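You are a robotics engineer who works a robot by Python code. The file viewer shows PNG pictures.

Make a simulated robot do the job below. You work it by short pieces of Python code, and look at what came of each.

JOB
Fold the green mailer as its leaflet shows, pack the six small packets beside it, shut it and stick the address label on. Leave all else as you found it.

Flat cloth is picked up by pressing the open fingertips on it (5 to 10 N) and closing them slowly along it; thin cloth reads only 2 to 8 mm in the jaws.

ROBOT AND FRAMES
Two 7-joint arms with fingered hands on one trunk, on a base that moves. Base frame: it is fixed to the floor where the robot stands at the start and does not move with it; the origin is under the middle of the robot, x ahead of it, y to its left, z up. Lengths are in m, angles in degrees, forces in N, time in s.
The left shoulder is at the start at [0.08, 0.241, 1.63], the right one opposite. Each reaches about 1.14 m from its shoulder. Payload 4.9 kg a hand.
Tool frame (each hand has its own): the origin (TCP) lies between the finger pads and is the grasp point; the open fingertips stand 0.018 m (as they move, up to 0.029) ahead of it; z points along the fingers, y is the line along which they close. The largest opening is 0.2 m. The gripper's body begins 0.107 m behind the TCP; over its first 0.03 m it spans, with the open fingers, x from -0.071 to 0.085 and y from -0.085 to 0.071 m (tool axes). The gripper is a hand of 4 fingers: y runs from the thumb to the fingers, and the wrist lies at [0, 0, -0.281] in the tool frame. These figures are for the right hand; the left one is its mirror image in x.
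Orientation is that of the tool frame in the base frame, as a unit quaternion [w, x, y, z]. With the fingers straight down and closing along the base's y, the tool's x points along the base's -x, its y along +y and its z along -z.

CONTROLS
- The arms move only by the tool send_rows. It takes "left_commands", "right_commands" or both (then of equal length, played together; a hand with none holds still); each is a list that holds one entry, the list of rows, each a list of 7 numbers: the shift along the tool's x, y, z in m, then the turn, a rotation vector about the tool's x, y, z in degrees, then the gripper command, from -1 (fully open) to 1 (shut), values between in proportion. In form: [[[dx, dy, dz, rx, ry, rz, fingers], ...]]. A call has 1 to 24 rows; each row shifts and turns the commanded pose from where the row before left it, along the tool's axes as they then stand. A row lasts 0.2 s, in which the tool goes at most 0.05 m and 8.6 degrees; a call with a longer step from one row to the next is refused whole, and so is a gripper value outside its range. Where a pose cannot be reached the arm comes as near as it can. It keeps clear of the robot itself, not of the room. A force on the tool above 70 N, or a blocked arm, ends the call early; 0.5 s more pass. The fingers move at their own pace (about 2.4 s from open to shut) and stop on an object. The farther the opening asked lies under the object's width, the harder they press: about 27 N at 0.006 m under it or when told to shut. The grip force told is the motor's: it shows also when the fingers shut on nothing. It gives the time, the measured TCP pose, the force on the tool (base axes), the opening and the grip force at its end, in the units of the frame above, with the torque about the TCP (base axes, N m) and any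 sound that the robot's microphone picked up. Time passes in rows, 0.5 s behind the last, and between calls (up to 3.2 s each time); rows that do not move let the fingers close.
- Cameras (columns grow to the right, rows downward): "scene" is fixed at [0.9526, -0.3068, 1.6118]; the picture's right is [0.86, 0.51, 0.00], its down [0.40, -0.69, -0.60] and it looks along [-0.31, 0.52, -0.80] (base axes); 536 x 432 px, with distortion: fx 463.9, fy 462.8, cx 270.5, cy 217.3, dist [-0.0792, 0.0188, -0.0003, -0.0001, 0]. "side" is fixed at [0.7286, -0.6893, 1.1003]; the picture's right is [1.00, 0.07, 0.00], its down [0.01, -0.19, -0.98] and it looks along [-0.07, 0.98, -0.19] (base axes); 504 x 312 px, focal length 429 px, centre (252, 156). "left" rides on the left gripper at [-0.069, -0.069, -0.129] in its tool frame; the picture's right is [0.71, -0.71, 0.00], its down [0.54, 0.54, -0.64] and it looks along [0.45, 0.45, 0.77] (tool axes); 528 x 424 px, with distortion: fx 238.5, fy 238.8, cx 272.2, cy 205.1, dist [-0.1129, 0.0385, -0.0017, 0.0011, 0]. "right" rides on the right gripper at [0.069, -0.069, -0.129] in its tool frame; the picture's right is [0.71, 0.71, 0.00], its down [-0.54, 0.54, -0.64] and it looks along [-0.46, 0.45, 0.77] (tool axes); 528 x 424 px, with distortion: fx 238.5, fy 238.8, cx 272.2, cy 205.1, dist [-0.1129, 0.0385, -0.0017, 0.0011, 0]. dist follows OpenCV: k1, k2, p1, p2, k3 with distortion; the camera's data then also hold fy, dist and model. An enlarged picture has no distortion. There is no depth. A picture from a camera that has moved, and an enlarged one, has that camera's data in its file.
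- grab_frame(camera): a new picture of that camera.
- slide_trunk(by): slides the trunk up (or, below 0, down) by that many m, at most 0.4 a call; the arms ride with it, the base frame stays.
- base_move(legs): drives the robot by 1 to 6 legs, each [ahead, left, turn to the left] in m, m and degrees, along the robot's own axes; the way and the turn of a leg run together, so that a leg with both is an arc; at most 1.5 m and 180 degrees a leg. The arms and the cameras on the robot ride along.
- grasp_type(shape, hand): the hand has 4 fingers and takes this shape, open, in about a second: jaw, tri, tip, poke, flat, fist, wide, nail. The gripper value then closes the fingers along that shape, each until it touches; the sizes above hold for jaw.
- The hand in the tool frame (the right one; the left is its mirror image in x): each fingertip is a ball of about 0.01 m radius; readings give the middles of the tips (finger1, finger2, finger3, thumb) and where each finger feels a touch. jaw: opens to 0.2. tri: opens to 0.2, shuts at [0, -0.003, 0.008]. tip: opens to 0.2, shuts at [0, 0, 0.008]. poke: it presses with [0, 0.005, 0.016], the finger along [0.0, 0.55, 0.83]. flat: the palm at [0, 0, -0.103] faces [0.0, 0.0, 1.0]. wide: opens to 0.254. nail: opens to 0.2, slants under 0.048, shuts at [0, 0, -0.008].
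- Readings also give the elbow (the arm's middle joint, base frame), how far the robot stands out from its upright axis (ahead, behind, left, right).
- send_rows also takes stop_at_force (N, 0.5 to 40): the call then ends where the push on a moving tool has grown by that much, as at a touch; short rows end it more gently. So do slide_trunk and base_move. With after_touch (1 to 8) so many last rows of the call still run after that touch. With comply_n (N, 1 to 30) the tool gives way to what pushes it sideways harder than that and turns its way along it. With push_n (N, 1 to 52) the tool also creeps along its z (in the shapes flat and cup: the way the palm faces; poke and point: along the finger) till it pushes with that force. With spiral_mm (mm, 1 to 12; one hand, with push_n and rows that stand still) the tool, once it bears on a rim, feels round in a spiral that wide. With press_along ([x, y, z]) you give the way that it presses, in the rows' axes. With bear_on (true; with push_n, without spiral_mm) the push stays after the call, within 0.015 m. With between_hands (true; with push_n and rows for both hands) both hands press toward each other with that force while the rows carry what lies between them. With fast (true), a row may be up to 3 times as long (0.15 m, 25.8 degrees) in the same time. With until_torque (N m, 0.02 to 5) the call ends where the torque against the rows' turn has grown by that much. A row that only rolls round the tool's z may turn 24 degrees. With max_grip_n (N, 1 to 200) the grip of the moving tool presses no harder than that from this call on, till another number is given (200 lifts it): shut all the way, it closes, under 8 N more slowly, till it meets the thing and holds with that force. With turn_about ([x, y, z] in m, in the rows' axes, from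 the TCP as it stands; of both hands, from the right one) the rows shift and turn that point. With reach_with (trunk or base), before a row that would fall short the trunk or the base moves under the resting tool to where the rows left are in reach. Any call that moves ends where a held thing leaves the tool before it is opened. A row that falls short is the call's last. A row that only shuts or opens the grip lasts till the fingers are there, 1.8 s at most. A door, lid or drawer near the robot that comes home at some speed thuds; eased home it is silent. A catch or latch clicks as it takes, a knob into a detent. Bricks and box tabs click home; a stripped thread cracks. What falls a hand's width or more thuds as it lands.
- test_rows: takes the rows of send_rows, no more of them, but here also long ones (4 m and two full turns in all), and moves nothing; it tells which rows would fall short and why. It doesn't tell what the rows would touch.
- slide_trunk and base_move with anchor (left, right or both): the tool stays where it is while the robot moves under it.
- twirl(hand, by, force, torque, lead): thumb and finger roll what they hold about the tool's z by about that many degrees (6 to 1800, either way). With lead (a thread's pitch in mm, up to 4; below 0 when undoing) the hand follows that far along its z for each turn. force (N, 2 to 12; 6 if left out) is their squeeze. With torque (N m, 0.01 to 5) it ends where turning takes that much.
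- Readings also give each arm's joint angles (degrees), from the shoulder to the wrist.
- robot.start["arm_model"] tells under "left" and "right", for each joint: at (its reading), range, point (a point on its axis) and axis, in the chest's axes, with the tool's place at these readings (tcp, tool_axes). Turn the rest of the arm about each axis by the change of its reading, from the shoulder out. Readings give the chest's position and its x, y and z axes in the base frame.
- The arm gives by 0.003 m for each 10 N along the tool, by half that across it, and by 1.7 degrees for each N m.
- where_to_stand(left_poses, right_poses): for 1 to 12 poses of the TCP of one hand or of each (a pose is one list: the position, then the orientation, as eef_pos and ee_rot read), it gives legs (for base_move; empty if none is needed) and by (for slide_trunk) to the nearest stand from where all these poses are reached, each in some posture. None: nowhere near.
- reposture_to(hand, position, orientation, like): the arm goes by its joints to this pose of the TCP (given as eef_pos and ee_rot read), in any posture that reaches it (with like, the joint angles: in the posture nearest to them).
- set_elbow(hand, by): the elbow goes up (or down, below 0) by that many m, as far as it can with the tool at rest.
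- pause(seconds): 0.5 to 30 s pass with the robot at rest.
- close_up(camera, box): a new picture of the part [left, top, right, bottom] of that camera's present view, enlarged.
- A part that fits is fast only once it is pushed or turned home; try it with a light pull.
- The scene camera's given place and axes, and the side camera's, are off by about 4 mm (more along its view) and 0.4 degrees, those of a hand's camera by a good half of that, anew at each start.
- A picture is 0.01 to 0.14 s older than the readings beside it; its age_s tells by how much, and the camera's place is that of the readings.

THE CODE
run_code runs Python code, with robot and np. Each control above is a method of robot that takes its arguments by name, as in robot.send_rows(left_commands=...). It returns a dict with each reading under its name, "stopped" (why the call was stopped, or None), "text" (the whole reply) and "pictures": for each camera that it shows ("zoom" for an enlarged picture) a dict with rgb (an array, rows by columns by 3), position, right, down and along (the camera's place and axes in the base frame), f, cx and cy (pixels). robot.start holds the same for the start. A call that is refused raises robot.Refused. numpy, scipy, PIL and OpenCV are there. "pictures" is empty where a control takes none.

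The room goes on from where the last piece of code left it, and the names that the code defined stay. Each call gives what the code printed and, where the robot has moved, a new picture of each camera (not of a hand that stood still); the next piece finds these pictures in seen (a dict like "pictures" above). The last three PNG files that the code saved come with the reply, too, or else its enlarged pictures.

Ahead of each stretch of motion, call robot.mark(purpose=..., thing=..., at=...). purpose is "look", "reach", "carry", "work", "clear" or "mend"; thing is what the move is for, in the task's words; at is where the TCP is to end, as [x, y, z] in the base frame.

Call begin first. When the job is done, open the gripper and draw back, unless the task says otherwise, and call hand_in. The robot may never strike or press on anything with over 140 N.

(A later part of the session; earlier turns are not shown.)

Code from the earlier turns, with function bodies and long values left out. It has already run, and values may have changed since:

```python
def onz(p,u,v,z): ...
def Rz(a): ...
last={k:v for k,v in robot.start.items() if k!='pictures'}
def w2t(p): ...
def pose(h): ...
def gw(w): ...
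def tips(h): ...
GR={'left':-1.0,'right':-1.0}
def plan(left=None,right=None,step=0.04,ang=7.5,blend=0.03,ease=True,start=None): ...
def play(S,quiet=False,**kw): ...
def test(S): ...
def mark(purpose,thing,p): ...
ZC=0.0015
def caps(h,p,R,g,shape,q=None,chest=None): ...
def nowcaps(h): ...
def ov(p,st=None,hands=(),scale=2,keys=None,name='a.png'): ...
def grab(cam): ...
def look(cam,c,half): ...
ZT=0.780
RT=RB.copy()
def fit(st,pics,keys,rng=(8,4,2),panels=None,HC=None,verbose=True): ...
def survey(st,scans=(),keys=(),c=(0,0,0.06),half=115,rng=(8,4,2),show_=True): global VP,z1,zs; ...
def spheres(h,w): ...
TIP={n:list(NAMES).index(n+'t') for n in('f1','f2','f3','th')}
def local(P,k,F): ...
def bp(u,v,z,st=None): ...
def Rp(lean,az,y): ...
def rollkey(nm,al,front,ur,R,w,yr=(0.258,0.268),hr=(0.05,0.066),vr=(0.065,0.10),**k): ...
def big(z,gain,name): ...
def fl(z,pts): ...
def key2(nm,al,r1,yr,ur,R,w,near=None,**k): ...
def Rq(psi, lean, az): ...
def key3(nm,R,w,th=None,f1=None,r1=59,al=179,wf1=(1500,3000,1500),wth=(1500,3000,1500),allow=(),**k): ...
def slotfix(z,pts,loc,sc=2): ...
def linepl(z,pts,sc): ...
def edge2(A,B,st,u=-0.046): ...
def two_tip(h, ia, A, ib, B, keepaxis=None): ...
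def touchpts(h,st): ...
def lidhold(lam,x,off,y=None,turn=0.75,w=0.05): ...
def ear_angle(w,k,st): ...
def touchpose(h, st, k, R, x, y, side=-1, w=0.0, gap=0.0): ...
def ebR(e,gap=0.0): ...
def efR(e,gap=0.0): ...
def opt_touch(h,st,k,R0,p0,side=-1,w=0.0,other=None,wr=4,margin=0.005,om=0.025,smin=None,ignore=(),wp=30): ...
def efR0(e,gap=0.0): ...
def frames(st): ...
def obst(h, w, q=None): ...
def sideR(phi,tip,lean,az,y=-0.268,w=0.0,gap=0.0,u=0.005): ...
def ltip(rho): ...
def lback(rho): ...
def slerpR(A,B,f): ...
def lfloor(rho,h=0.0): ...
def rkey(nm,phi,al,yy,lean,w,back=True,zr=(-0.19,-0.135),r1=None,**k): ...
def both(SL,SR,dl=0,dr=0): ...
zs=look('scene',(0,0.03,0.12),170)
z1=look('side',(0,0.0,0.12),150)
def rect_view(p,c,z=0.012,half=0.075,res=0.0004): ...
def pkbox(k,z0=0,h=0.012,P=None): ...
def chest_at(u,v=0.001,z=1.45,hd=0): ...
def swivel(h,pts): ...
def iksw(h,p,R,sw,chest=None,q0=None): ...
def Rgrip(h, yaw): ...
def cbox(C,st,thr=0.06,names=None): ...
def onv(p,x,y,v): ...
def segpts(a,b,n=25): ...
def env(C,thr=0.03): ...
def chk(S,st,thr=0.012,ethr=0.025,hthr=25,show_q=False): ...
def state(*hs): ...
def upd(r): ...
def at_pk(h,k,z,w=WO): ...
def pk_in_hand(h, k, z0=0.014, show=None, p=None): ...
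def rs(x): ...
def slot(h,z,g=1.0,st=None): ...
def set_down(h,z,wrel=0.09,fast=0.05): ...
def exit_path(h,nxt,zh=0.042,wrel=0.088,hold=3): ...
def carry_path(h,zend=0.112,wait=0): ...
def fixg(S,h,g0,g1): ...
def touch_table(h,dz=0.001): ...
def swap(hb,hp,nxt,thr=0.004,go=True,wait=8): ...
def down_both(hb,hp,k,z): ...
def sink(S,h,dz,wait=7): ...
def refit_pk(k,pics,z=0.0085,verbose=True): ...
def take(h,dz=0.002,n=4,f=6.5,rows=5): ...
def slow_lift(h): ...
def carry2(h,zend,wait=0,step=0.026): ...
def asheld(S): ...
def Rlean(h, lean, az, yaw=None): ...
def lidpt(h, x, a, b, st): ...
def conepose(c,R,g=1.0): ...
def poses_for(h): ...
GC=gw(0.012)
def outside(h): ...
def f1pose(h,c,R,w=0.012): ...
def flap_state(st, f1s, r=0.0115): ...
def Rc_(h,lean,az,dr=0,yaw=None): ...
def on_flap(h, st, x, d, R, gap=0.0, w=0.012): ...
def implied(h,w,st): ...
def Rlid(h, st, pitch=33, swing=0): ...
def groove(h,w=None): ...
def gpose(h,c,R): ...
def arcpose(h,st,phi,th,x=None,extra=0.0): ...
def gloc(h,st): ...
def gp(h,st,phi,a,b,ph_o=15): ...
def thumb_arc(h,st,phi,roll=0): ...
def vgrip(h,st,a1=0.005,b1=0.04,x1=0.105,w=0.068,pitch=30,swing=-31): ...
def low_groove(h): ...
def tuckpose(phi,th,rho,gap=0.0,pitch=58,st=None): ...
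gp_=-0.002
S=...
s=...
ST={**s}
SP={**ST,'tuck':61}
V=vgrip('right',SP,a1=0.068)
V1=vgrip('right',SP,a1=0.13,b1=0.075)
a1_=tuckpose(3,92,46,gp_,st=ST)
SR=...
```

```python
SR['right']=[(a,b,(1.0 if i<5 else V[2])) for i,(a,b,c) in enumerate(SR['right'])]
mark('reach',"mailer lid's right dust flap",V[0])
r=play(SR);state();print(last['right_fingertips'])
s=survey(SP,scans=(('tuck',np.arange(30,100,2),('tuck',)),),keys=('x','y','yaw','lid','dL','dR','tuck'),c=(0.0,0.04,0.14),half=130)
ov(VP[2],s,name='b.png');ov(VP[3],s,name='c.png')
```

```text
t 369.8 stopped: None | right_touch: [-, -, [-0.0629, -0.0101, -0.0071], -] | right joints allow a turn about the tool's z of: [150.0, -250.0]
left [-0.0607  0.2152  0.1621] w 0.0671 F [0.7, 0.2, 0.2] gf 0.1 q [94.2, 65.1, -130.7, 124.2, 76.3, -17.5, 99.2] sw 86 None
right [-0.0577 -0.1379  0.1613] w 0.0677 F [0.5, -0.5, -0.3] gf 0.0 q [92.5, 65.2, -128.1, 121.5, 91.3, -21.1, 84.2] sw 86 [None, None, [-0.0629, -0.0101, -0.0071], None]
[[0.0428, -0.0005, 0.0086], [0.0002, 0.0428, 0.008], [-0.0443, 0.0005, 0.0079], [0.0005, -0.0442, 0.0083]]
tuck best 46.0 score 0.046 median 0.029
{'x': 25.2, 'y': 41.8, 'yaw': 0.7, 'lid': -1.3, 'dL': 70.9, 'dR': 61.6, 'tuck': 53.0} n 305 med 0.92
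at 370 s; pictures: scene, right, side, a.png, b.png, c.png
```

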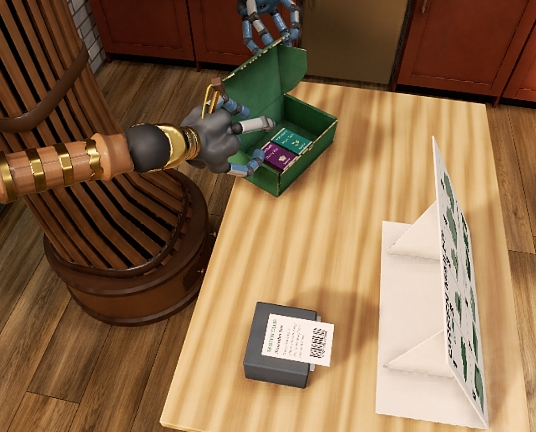

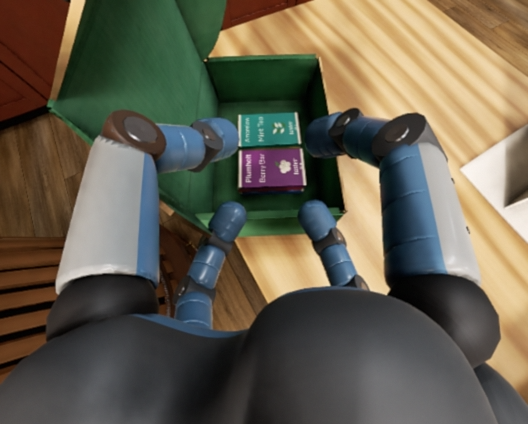

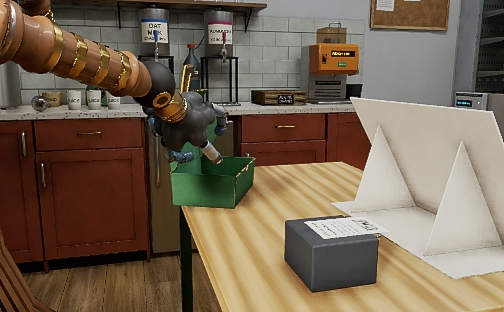

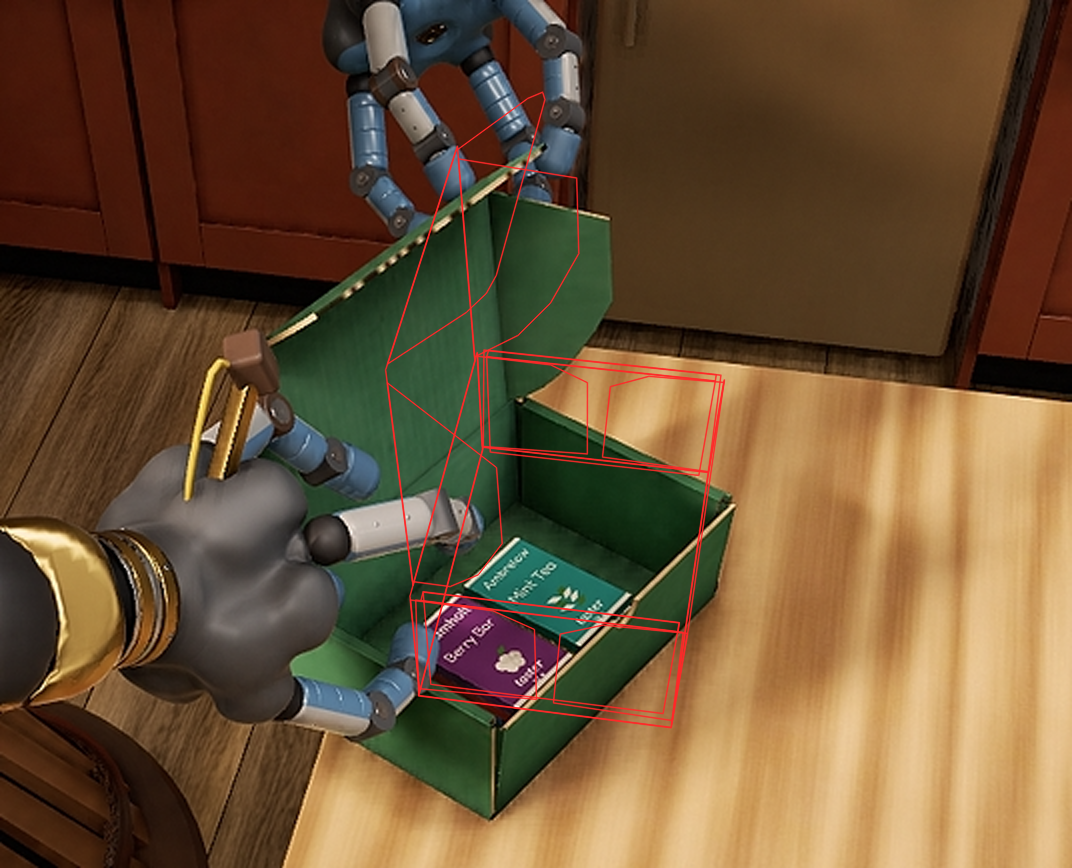

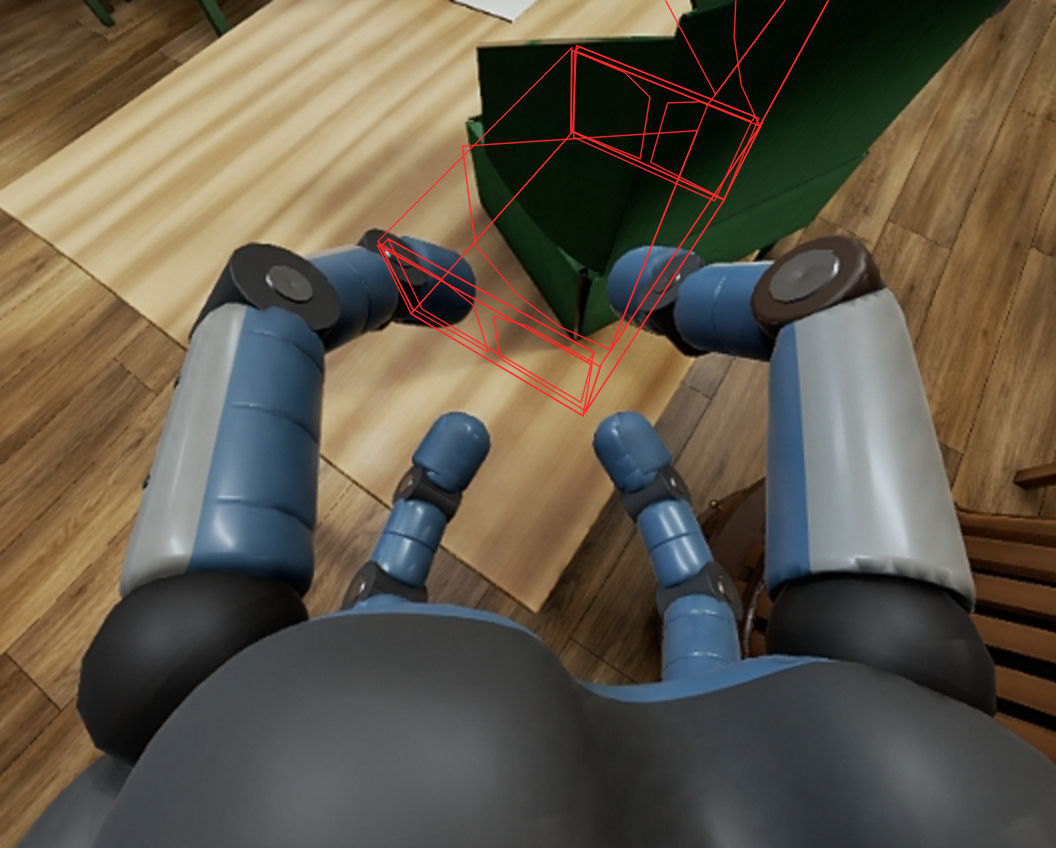

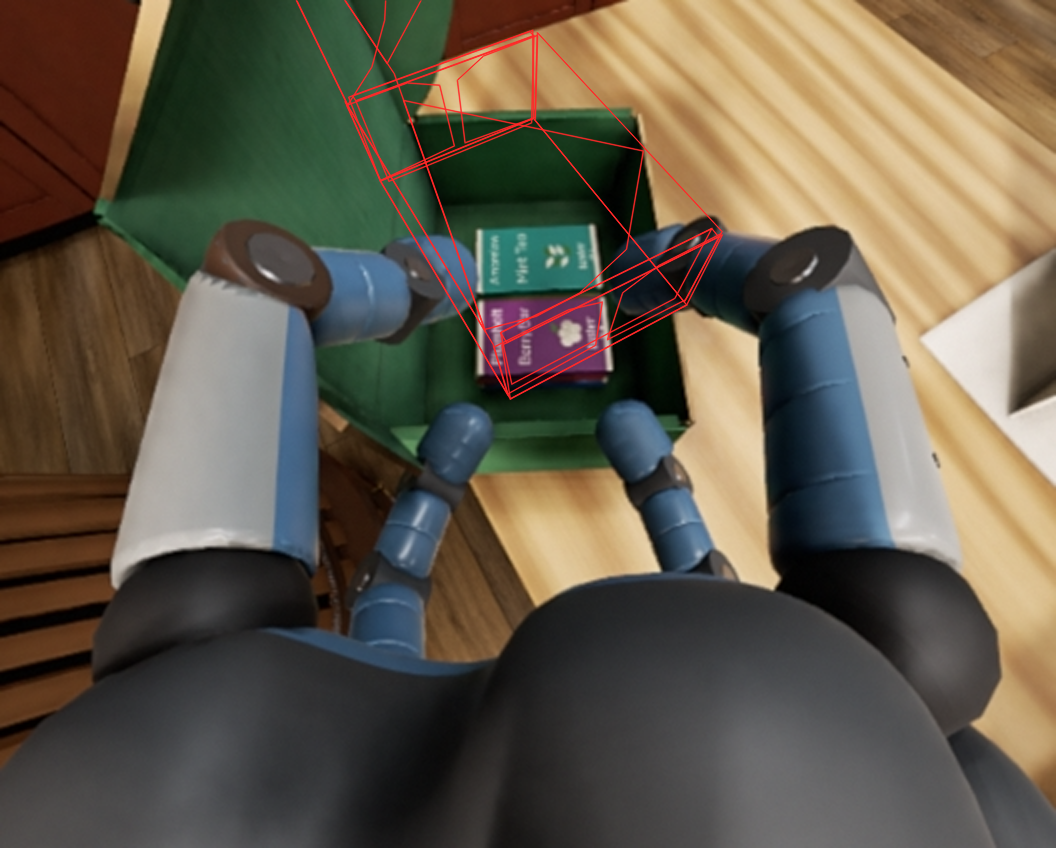

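```python
k=zs['rgb'].shape[1]/1072
FR=w2t(onz(zs,494*k,818*k,ZT));FLt=w2t(onz(zs,734*k,505*k,ZT+0.079));FRt=w2t(onz(zs,500*k,728*k,ZT+0.079));print(FR,FLt,FRt)
d=FLt-FRt;yaw=np.degrees(np.arctan2(d[1],d[0]))-90;c=FR-Rz(np.radians(yaw))@[0.078,-0.119,0];print(yaw,c)
s0={**SP,'x':c[0],'y':c[1],'yaw':yaw}
s=survey(s0,scans=(('lid',np.arange(-30,30,1.0),('lid',)),('tuck',np.arange(30,100,2),('tuck',)),('dR',np.arange(-30,100,2),('dR',)),('dL',np.arange(20,100,2),('dL',))),keys=('x','y','yaw','lid','dL','dR','tuck'),c=(-0.01,0.0,0.12),half=140)
ov(z1,s,name='b.png');ov(VP[3],s,name='c.png')
print([bp(a,b,0,s).round(3) for a,b in((77,118),(77,-118),(-77,-118),(-77,118))])
for h in('left','right'):print(h,cbox(nowcaps(h),s,0.02))
```

```text
[ 0.0121 -0.1633  0.    ] [0.1219 0.039  0.079 ] [ 0.0148 -0.165   0.079 ]
-27.699329340236098 [-0.0017 -0.0217  0.    ]
lid best -6.0 score 0.082 median 0.04
tuck best 60.0 score 0.154 median 0.083
dR best 16.0 score 0.134 median 0.085
dL best 56.0 score 0.093 median 0.056
{'x': -4.3, 'y': -25.1, 'yaw': -26.8, 'lid': -5.0, 'dL': 51.2, 'dR': 17.8, 'tuck': 58.0} n 1800 med 0.65
[array([0.118, 0.045, 0.   ]), array([ 0.011, -0.165,  0.   ]), array([-0.126, -0.096,  0.   ]), array([-0.02 ,  0.115,  0.   ])]
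left {}
right {'f3p:dR': 10, 'f3m:dR': 8, 'f3d:dR': 14}
at 370 s; pictures: a.png, b.png, c.png
```

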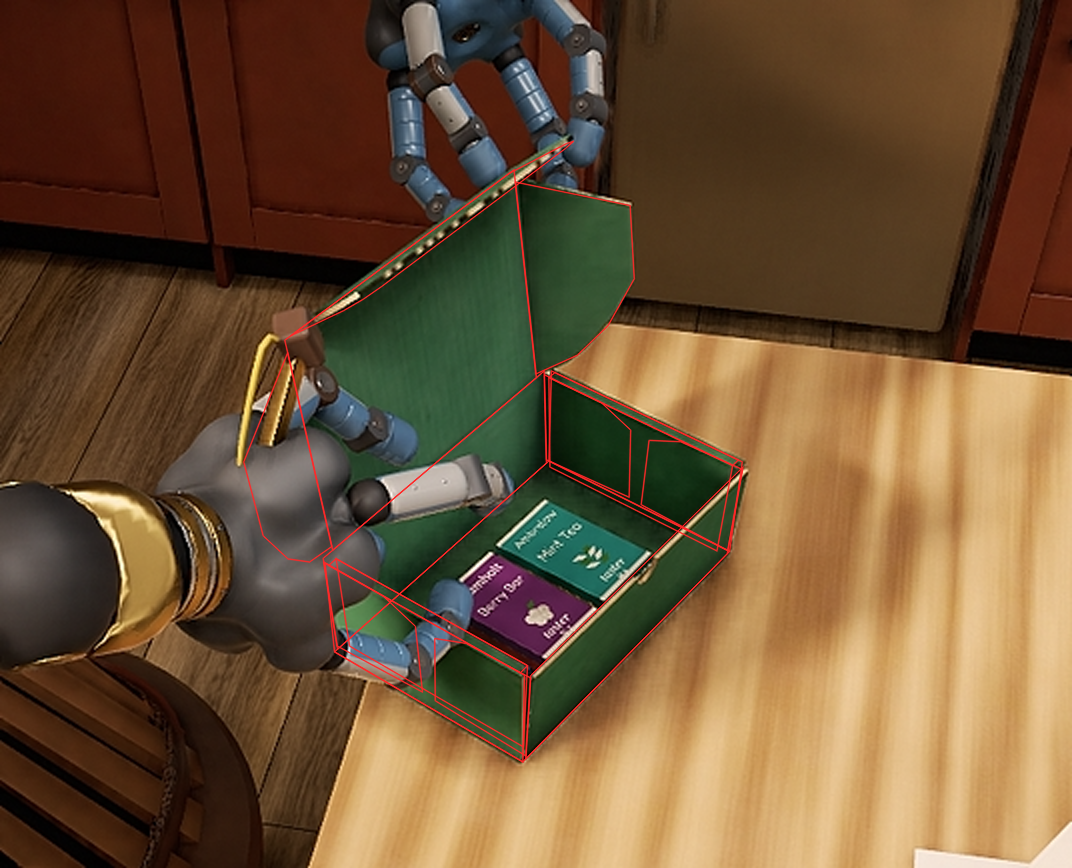

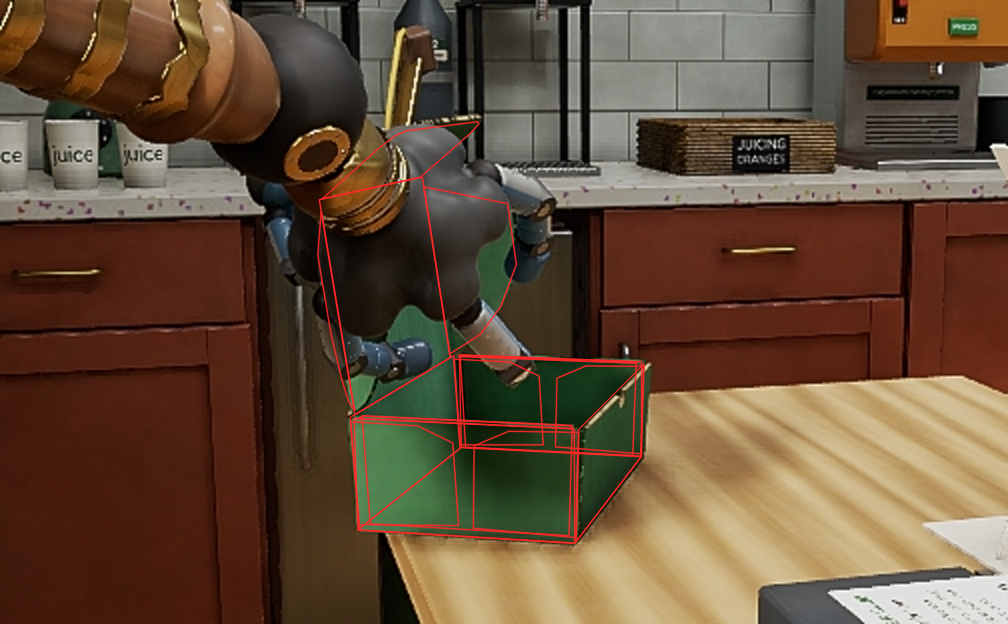

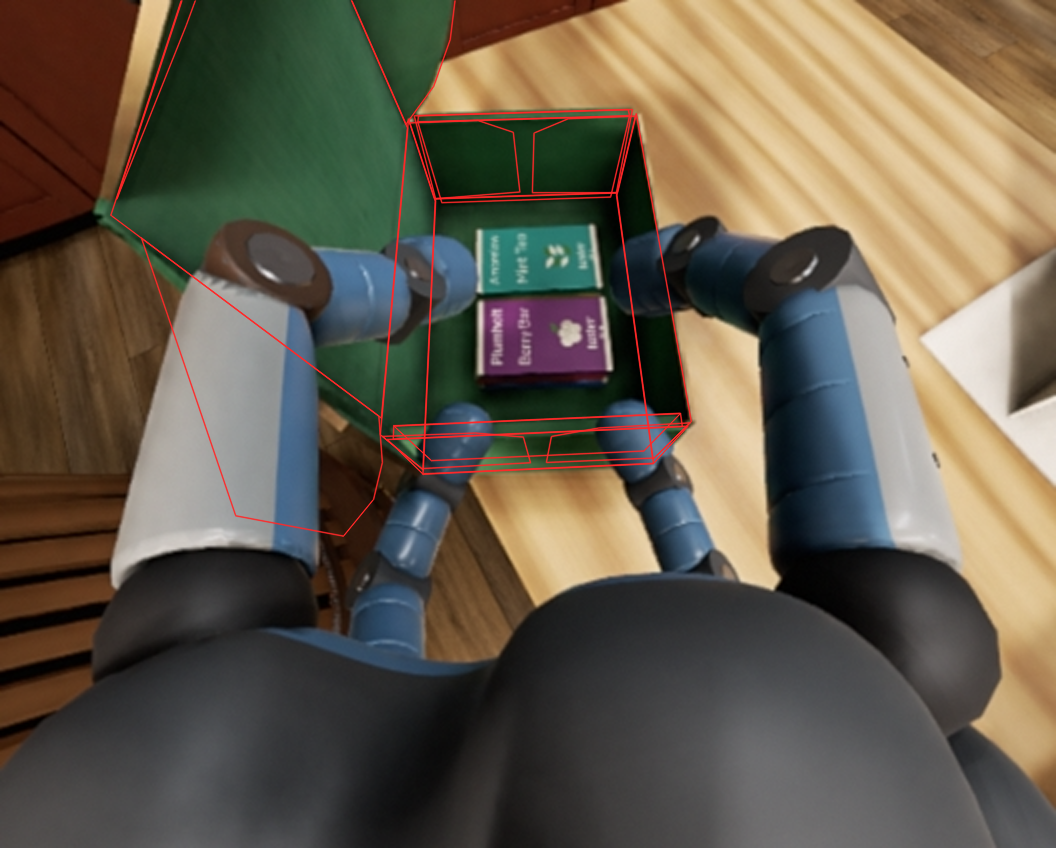

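```python
p,R=pose('right');T=p+R@np.array(last['right_touch'][2]);q=local(T,'lid',frames(s));a=abs(q[1])-0.106;b=q[2]-ZC
print('touch x,a,b',round(-0.156-q[0],4),round(a,4),round(b,4),'angle',np.degrees(np.arctan2(b,a)))
for th in(35,40,45,50,55):print(th,cbox(nowcaps('right'),{**s,'dR':th},0.012))
s2={**s,'dR':float(np.degrees(np.arctan2(b,a)))}
z=look('side',T,45);ov(z,s2,name='a.png');z=look('right',T,110);ov(z,s2,name='b.png')
print(local(tips('right'),'base',frames(s)).round(3),local(tips('left'),'base',frames(s)).round(3))
```

```text
touch x,a,b 0.0466 0.041 0.0385 angle 43.19482275712377
35 {'f3m:dR': -3, 'f3d:dR': -2}
40 {'f3m:dR': -5, 'f3d:dR': -5}
45 {'f3m:dR': -6, 'f3d:dR': -6, 'thp:dR': 10, 'thm:dR': 9}
50 {'f3m:dR': -3, 'f3d:dR': -7, 'f3t:dR': 8, 'thp:dR': 9, 'thm:dR': 6}
55 {'f3m:dR': 0, 'f3d:dR': -7, 'f3t:dR': 3, 'thp:dR': 8, 'thm:dR': 3}
[[ 0.034 -0.104  0.184]
 [ 0.034 -0.134  0.131]
 [-0.028 -0.132  0.129]
 [-0.027 -0.101  0.184]] [[-0.125  0.204  0.185]
 [-0.15   0.22   0.131]
 [-0.181  0.166  0.131]
 [-0.155  0.15   0.185]]
at 370 s; pictures: a.png, b.png
```

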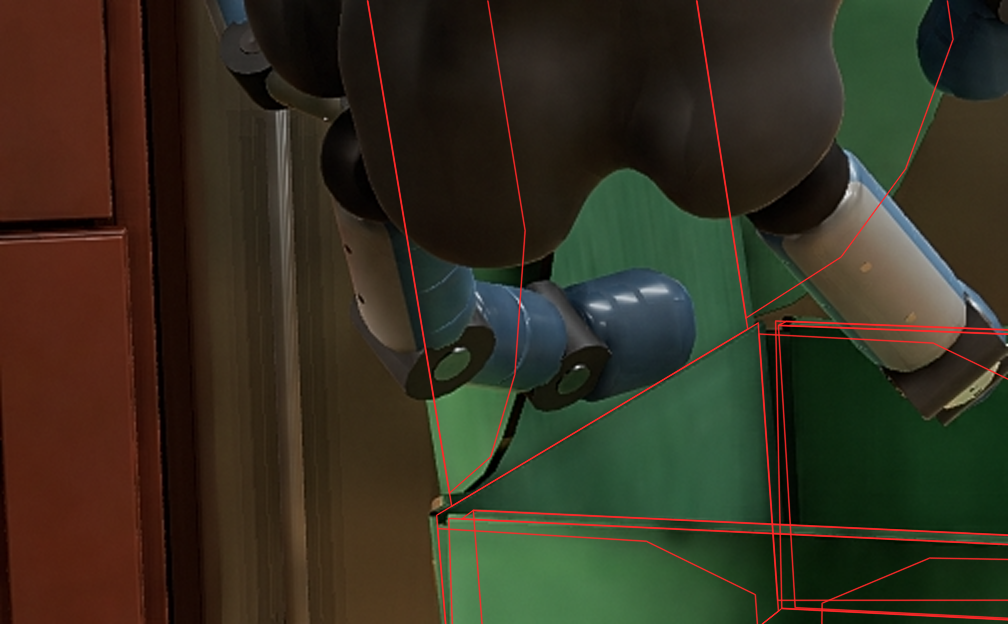

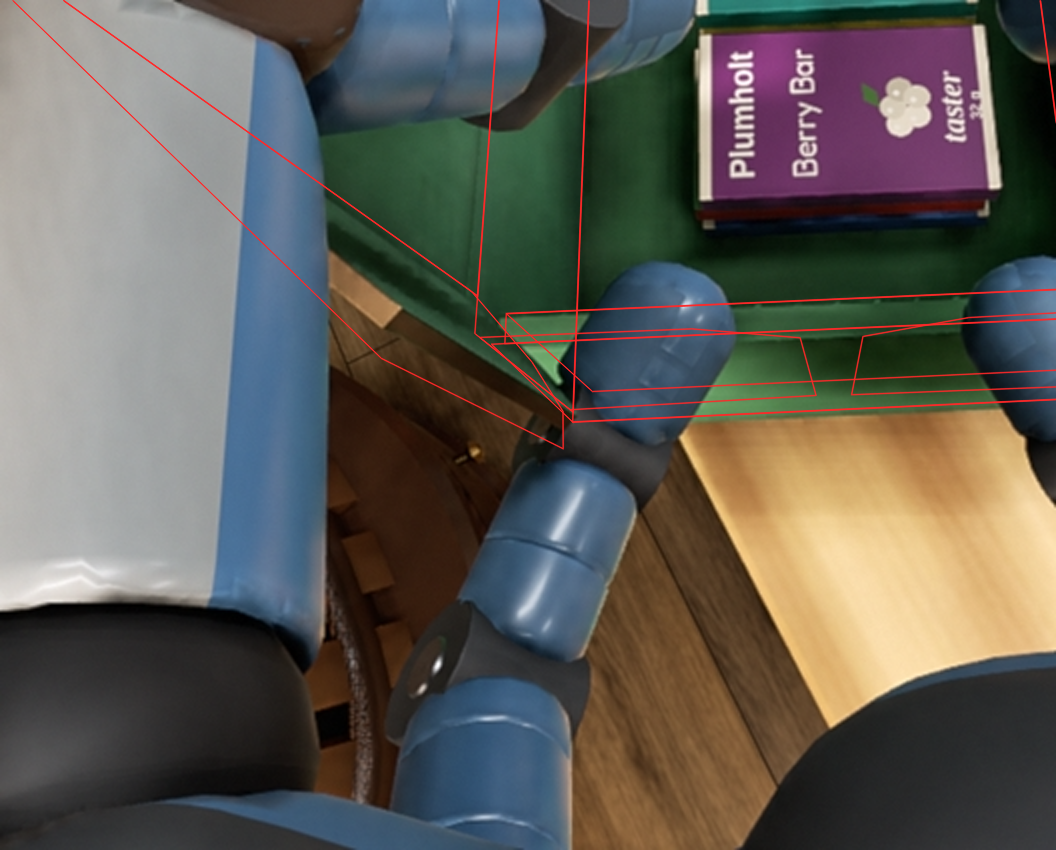

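```python
ST={**s,'dR':50.0};SN={**ST,'lid':2.0}
def push_sim(st,cp,ang,dist,c=0.115,ds=0.002):
    x=np.array([st['x'],st['y']]);yaw=np.radians(st['yaw']);out=[]
    for i in range(int(dist/ds)+1):
        out.append({**st,'x':x[0],'y':x[1],'yaw':np.degrees(yaw)})
        v=np.array([np.sin(np.radians(ang)),np.cos(np.radians(ang))])*ds;px,py=cp;den=c*c+px*px+py*py
        vx=((c*c+px*px)*v[0]+px*py*v[1])/den;vy=(px*py*v[0]+(c*c+py*py)*v[1])/den;om=(px*vy-py*vx)/(c*c)
        x=x+Rz(yaw)[:2,:2]@[vx,vy];yaw+=om
    return out
CP=(0.055,-0.1195)
for ang in(25,40):
  for c in(0.09,0.14):
    o=push_sim(SN,CP,ang,0.16,c);j=next((i for i,a in enumerate(o) if a['yaw']>-1),-1);print(ang,c,j*0.002,{k:round(o[j][k],3) for k in('x','y','yaw')})
O=push_sim(SN,CP,40,0.12)
def pushpose(st,gap=0.0,w=0.012):
    R=Rc_('right',55,84,yaw=st['yaw']);P,rad,N=spheres('right',w);n=Rz(np.radians(st['yaw']))[:,1];ti=[TIP[f] for f in('f1','f2','f3','th')]
    Q=P@R.T-R[:,2]*0.008;off=(Q@n+rad)[ti].max()+gap
    return (bp(55,-119.5,52,st)-n*off-R[:,2]*0.008,R,gw(w))
p,R=pose('right');Rbx=Rz(np.radians(ST['yaw']));P0=pushpose(O[0],0.012)
SA=plan(right=[(p+Rbx@[0.035,-0.008,0.0],R,gw(0.045)),(p+Rbx@[0.058,-0.045,-0.04],slerpR(R,P0[1],0.6),GC),P0],step=0.02,blend=0.008,start={'right':(p,R,GR['right'])})
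SA['right']=[SA['right'][0]]+[(a,b,GC) for a,b,c in SA['right'][1:]]
chk({'right':[(a,b,gw(max(0.012,0.068-0.014*max(0,i-1)))) for i,(a,b,c) in enumerate(SA['right'])]},SN,thr=0.010)
SB=plan(right=[pushpose(a) for a in O[:36:7]],step=0.014,blend=0.004,start={'right':P0});print(len(SA['right']),len(SB['right']),{k:round(O[35][k],3) for k in('x','y','yaw')})
for a in O[::15]:print(cbox(caps('right',*pushpose(a),'jaw'),a,0.02),cbox(nowcaps('left'),a,0.03))
S={'right':SA['right']+SB['right'][1:]};r=test(S)
```

```text
25 0.09 0.116 {'x': np.float64(0.009), 'y': np.float64(0.053), 'yaw': np.float64(-0.593)}
25 0.14 -0.002 {'x': np.float64(0.041), 'y': np.float64(0.087), 'yaw': np.float64(-1.919)}
40 0.09 0.098 {'x': np.float64(0.015), 'y': np.float64(0.021), 'yaw': np.float64(-0.557)}
40 0.14 0.14 {'x': np.float64(0.05), 'y': np.float64(0.045), 'yaw': np.float64(-0.993)}
0 ('right', {'f3d:dR': -13, 'f3m:dR': -3, 'thm:dR': -1, 'f3t:dR': 3})
1 ('right', {'f3d:dR': -5, 'f3m:dR': -3, 'thm:dR': 4, 'f3t:dR': 9})
9 ('right', 'q', [87, 57, -122, 100, 107, -38, 58], 'sw', 82)
10 9 {'x': np.float64(0.02), 'y': np.float64(0.007), 'yaw': np.float64(-11.22)}
{'f1m:front': 4, 'f1d:front': 4, 'f1t:front': 8, 'f2d:front': 18, 'f2t:front': 18, 'f1m:eFR': 5, 'f1d:eFR': 1, 'f1t:eFR': 3, 'f2d:eFR': 16, 'f2t:eFR': 16, 'f3d:eFR': 19, 'f3t:eFR': 18, 'thm:eFR': 10, 'thd:eFR': 4, 'tht:eFR': 5, 'f1m:sR': 2, 'f1d:sR': -2, 'f1t:sR': 0, 'f2d:sR': 14, 'f2t:sR': 13, 'f3d:sR': 16, 'f3t:sR': 16, 'thm:sR': 7, 'thd:sR': 1, 'tht:sR': 3, 'f1m:rR': 3, 'f1d:rR': 1, 'f1t:rR': 11, 'thm:rR': 7, 'thd:rR': 6, 'tht:rR': 12, 'f1m:iR': 9, 'f1d:iR': 6, 'f1t:iR': 8, 'thm:iR': 14, 'thd:iR': 8, 'tht:iR': 10} {}
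{'f1m:front': 4, 'f1d:front': 4, 'f1t:front': 8, 'f2d:front': 18, 'f2t:front': 18, 'f1m:eFR': 5, 'f1d:eFR': 1, 'f1t:eFR': 3, 'f2d:eFR': 16, 'f2t:eFR': 16, 'f3d:eFR': 19, 'f3t:eFR': 18, 'thm:eFR': 10, 'thd:eFR': 4, 'tht:eFR': 5, 'f1m:sR': 2, 'f1d:sR': -2, 'f1t:sR': 0, 'f2d:sR': 14, 'f2t:sR': 13, 'f3d:sR': 16, 'f3t:sR': 16, 'thm:sR': 7, 'thd:sR': 1, 'tht:sR': 3, 'f1m:rR': 3, 'f1d:rR': 1, 'f1t:rR': 11, 'thm:rR': 7, 'thd:rR': 6, 'tht:rR': 12, 'f1m:iR': 9, 'f1d:iR': 6, 'f1t:iR': 8, 'thm:iR': 14, 'thd:iR': 8, 'tht:iR': 10} {}
{'f1m:front': 4, 'f1d:front': 4, 'f1t:front': 8, 'f2d:front': 18, 'f2t:front': 18, 'f1m:eFR': 5, 'f1d:eFR': 1, 'f1t:eFR': 3, 'f2d:eFR': 16, 'f2t:eFR': 16, 'f3d:eFR': 19, 'f3t:eFR': 18, 'thm:eFR': 10, 'thd:eFR': 4, 'tht:eFR': 5, 'f1m:sR': 2, 'f1d:sR': -2, 'f1t:sR': 0, 'f2d:sR': 14, 'f2t:sR': 13, 'f3d:sR': 16, 'f3t:sR': 16, 'thm:sR': 7, 'thd:sR': 1, 'tht:sR': 3, 'f1m:rR': 3, 'f1d:rR': 1, 'f1t:rR': 11, 'thm:rR': 7, 'thd:rR': 6, 'tht:rR': 12, 'f1m:iR': 9, 'f1d:iR': 6, 'f1t:iR': 8, 'thm:iR': 14, 'thd:iR': 8, 'tht:iR': 10} {}
{'f1m:front': 4, 'f1d:front': 4, 'f1t:front': 8, 'f2d:front': 18, 'f2t:front': 18, 'f1m:eFR': 5, 'f1d:eFR': 1, 'f1t:eFR': 3, 'f2d:eFR': 16, 'f2t:eFR': 16, 'f3d:eFR': 19, 'f3t:eFR': 18, 'thm:eFR': 10, 'thd:eFR': 4, 'tht:eFR': 5, 'f1m:sR': 2, 'f1d:sR': -2, 'f1t:sR': 0, 'f2d:sR': 14, 'f2t:sR': 13, 'f3d:sR': 16, 'f3t:sR': 16, 'thm:sR': 7, 'thd:sR': 1, 'tht:sR': 3, 'f1m:rR': 3, 'f1d:rR': 1, 'f1t:rR': 11, 'thm:rR': 7, 'thd:rR': 6, 'tht:rR': 12, 'f1m:iR': 9, 'f1d:iR': 6, 'f1t:iR': 8, 'thm:iR': 14, 'thd:iR': 8, 'tht:iR': 10} {}
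{'f1m:front': 4, 'f1d:front': 4, 'f1t:front': 8, 'f2d:front': 18, 'f2t:front': 18, 'f1m:eFR': 5, 'f1d:eFR': 1, 'f1t:eFR': 3, 'f2d:eFR': 16, 'f2t:eFR': 16, 'f3d:eFR': 19, 'f3t:eFR': 18, 'thm:eFR': 10, 'thd:eFR': 4, 'tht:eFR': 5, 'f1m:sR': 2, 'f1d:sR': -2, 'f1t:sR': 0, 'f2d:sR': 14, 'f2t:sR': 13, 'f3d:sR': 16, 'f3t:sR': 16, 'thm:sR': 7, 'thd:sR': 1, 'tht:sR': 3, 'f1m:rR': 3, 'f1d:rR': 1, 'f1t:rR': 11, 'thm:rR': 7, 'thd:rR': 6, 'tht:rR': 12, 'f1m:iR': 9, 'f1d:iR': 6, 'f1t:iR': 8, 'thm:iR': 14, 'thd:iR': 8, 'tht:iR': 10} {'f1d:dL': 27, 'f1t:dL': 29}
every row is in reach
right fingertips at the last pose, as now bent (base frame): [[0.673, 0.359, 0.856], [0.681, 0.325, 0.806], [0.622, 0.309, 0.805], [0.613, 0.344, 0.856]]
at 370 s; pictures: scene, side
```

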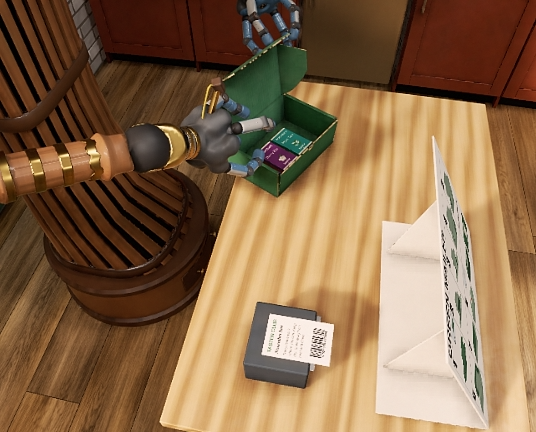

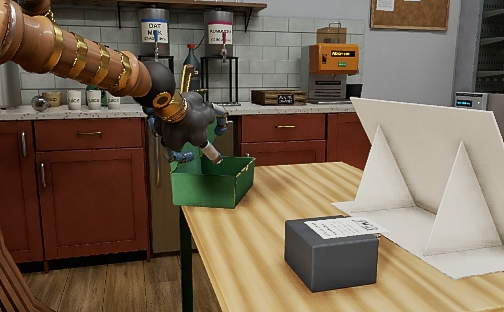

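```python
CP=(0.052,-0.1195)
def pushpose(st,gap=0.0,w=0.012):
    R=Rc_('right',55,84,yaw=st['yaw']);P,rad,N=spheres('right',w);n=Rz(np.radians(st['yaw']))[:,1];ti=[TIP[f] for f in('f1','f2','f3','th')]
    Q=P@R.T-R[:,2]*0.008;off=(Q@n+rad)[ti].max()+gap
    return (bp(44,-119.5,52,st)-n*off-R[:,2]*0.008,R,gw(w))
O=push_sim(SN,CP,33,0.14);P0=pushpose(O[0],0.012);p,R=pose('right')
SA=plan(right=[(p+Rbx@[0.035,-0.008,0.0],R,GC),(p+Rbx@[0.052,-0.045,-0.04],slerpR(R,P0[1],0.6),GC),P0],step=0.02,blend=0.008,start={'right':(p,R,GC)})
SB=plan(right=[pushpose(a) for a in O[:41:8]],step=0.014,blend=0.004,start={'right':P0})
chk({'right':[(a,b,gw(max(0.012,0.068-0.014*max(0,i-1)))) for i,(a,b,c) in enumerate(SA['right'])]},SN,thr=0.008)
S={'right':SA['right']+SB['right'][1:]}
mark('mend','mailer (turn it straight, away from the table edge)',S['right'][-1][0])
r=play(S);state('right')
def locate(st,keys=('x','y','yaw','lid','dL','dR','tuck'),yaws=np.arange(-14,15,2),half=130):
    # coarse search over pose, then the edge fit
    c=(st['x'],st['y'],0.12);global zs,z1,VP
    zs=look('scene',c,half);z1=look('side',[c[0],c[1]-0.05,c[2]+0.02],half);VP=[z1,zs,grab('left'),grab('right')];s_=st
    s_=fit(s_,VP,['x','y','yaw'],rng=(25,15,8),verbose=False);s_=fit(s_,VP,list(keys),rng=(8,4,2));ov(zs,s_);return s_
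s=locate(O[40]);ov(z1,s,name='b.png');print({k:round(O[40][k],3) for k in('x','y','yaw')})
```

```text
0 ('right', {'f3d:dR': -13, 'f3m:dR': -3, 'thm:dR': -1, 'f3t:dR': 3})
1 ('right', {'f3d:dR': -5, 'f3m:dR': -3, 'thm:dR': 4})
9 ('right', 'q', [88, 57, -123, 101, 107, -37, 58], 'sw', 82)
t 373.7 stopped: None | right_touch: [[0.0231, -0.0068, 0.0141], -, -, -] | right joints allow a turn about the tool's z of: [150.0, -220.0]
right [ 0.0397 -0.1295  0.0549] w 0.0116 F [0.6, -0.1, -0.2] gf 0.0 q [68.1, 54.5, -109.5, 85.1, 113.6, -51.7, 48.3] sw 77 [[0.0231, -0.0068, 0.0141], None, None, None]
{'x': 23.2, 'y': 22.9, 'yaw': -12.5, 'lid': -4.4, 'dL': 50.9, 'dR': 48.2, 'tuck': 73.0} n 1298 med 0.7
{'x': np.float64(0.021), 'y': np.float64(0.021), 'yaw': np.float64(-10.353)}
at 374 s; pictures: scene, right, side, a.png, b.png
```

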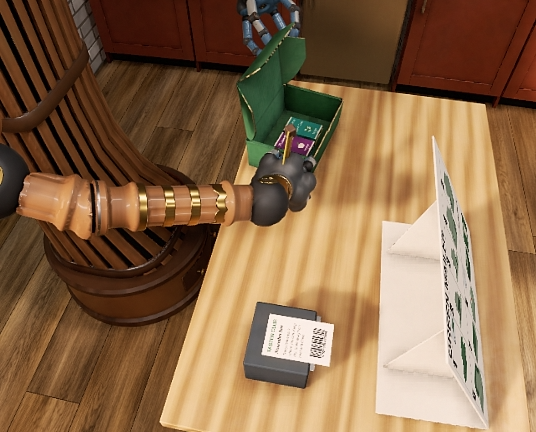

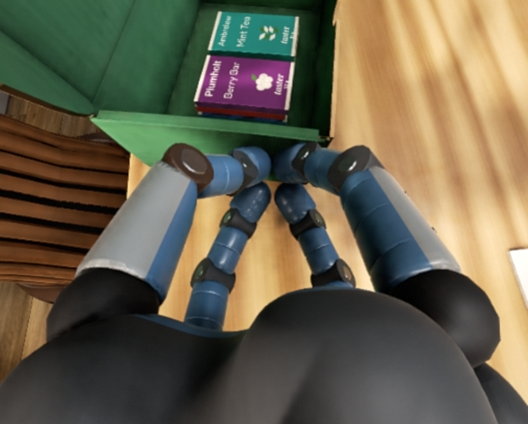

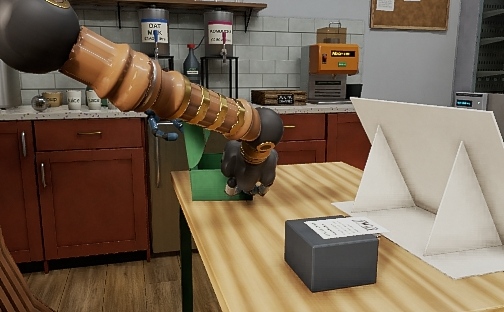

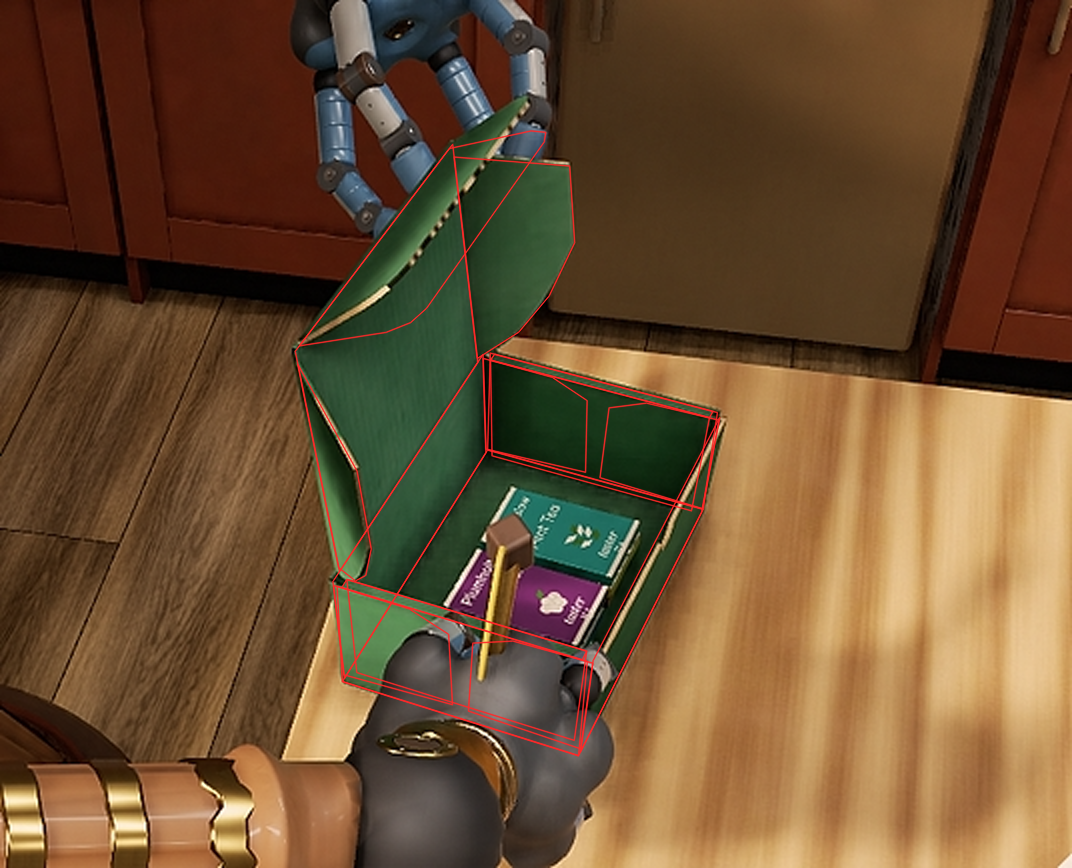

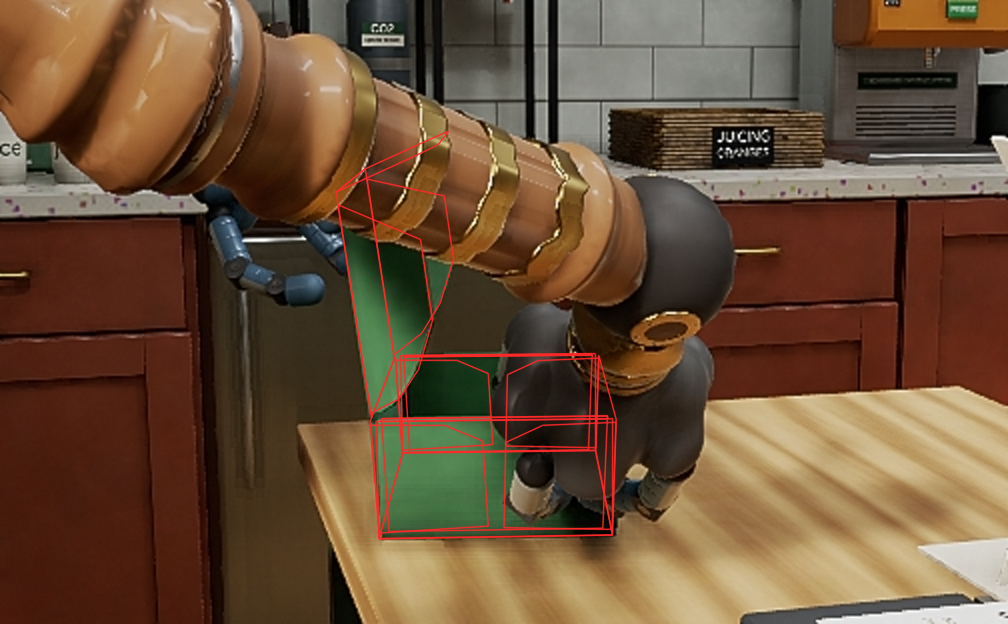

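```python
ST={**s,'tuck':58.0,'dR':50.0}
O=push_sim(ST,CP,38,0.052,c=0.125);SF=O[-1];print({k:round(SF[k],3) for k in('x','y','yaw')})
p,R=pose('right');d0=p-pushpose(O[0])[0];print(d0.round(4))
SR=plan(right=[(lambda w:(w[0]+d0,w[1],w[2]))(pushpose(a)) for a in O[9::8]+[SF]],step=0.012,blend=0.004)
SL=plan(left=[vgrip('left',SF,a1=0.078)],step=0.012)
S=both(SL,SR);n=len(S['left']);print(n,S['left'][-1][0]-S['left'][0][0])
for i in range(n):print(cbox(caps('left',*S['left'][i],'jaw'),O[min(len(O)-1,int(i/(len(SR['right'])-1)*(len(O)-1)))],0.02),end='')
r=play(S);state()
s=locate(SF,keys=('x','y','yaw','lid','dL','dR'));ov(VP[2],s,name='b.png');ov(VP[3],s,name='c.png')
```

```text
{'x': np.float64(0.037), 'y': np.float64(0.053), 'yaw': np.float64(-2.084)}
[ 0.0041 -0.0024 -0.0017]
7 [0.0156 0.0277 0.0004]
{}{}{}{}{}{}{}t 375.4 stopped: None | right_touch: [[0.0208, -0.006, 0.0159], -, -, -] | left joints allow a turn about the tool's z of: [240.0, -160.0] | right joints allow a turn about the tool's z of: [150.0, -210.0]
left [-0.0457  0.2426  0.1627] w 0.0671 F [-0.1, -0.1, 1.5] gf 0.1 q [96.0, 64.3, -128.1, 119.3, 103.5, -20.6, 65.0] sw 86 None
right [ 0.0803 -0.0946  0.0547] w 0.0116 F [1.0, -0.1, -0.2] gf 0.0 q [54.7, 54.4, -102.1, 72.8, 117.7, -59.7, 41.0] sw 76 [[0.0208, -0.006, 0.0159], None, None, None]
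{'x': 34.0, 'y': 52.7, 'yaw': -2.4, 'lid': -4.0, 'dL': 50.4, 'dR': 48.5} n 1530 med 0.74
at 375 s; pictures: scene, right, left, side, a.png, b.png, c.png
```

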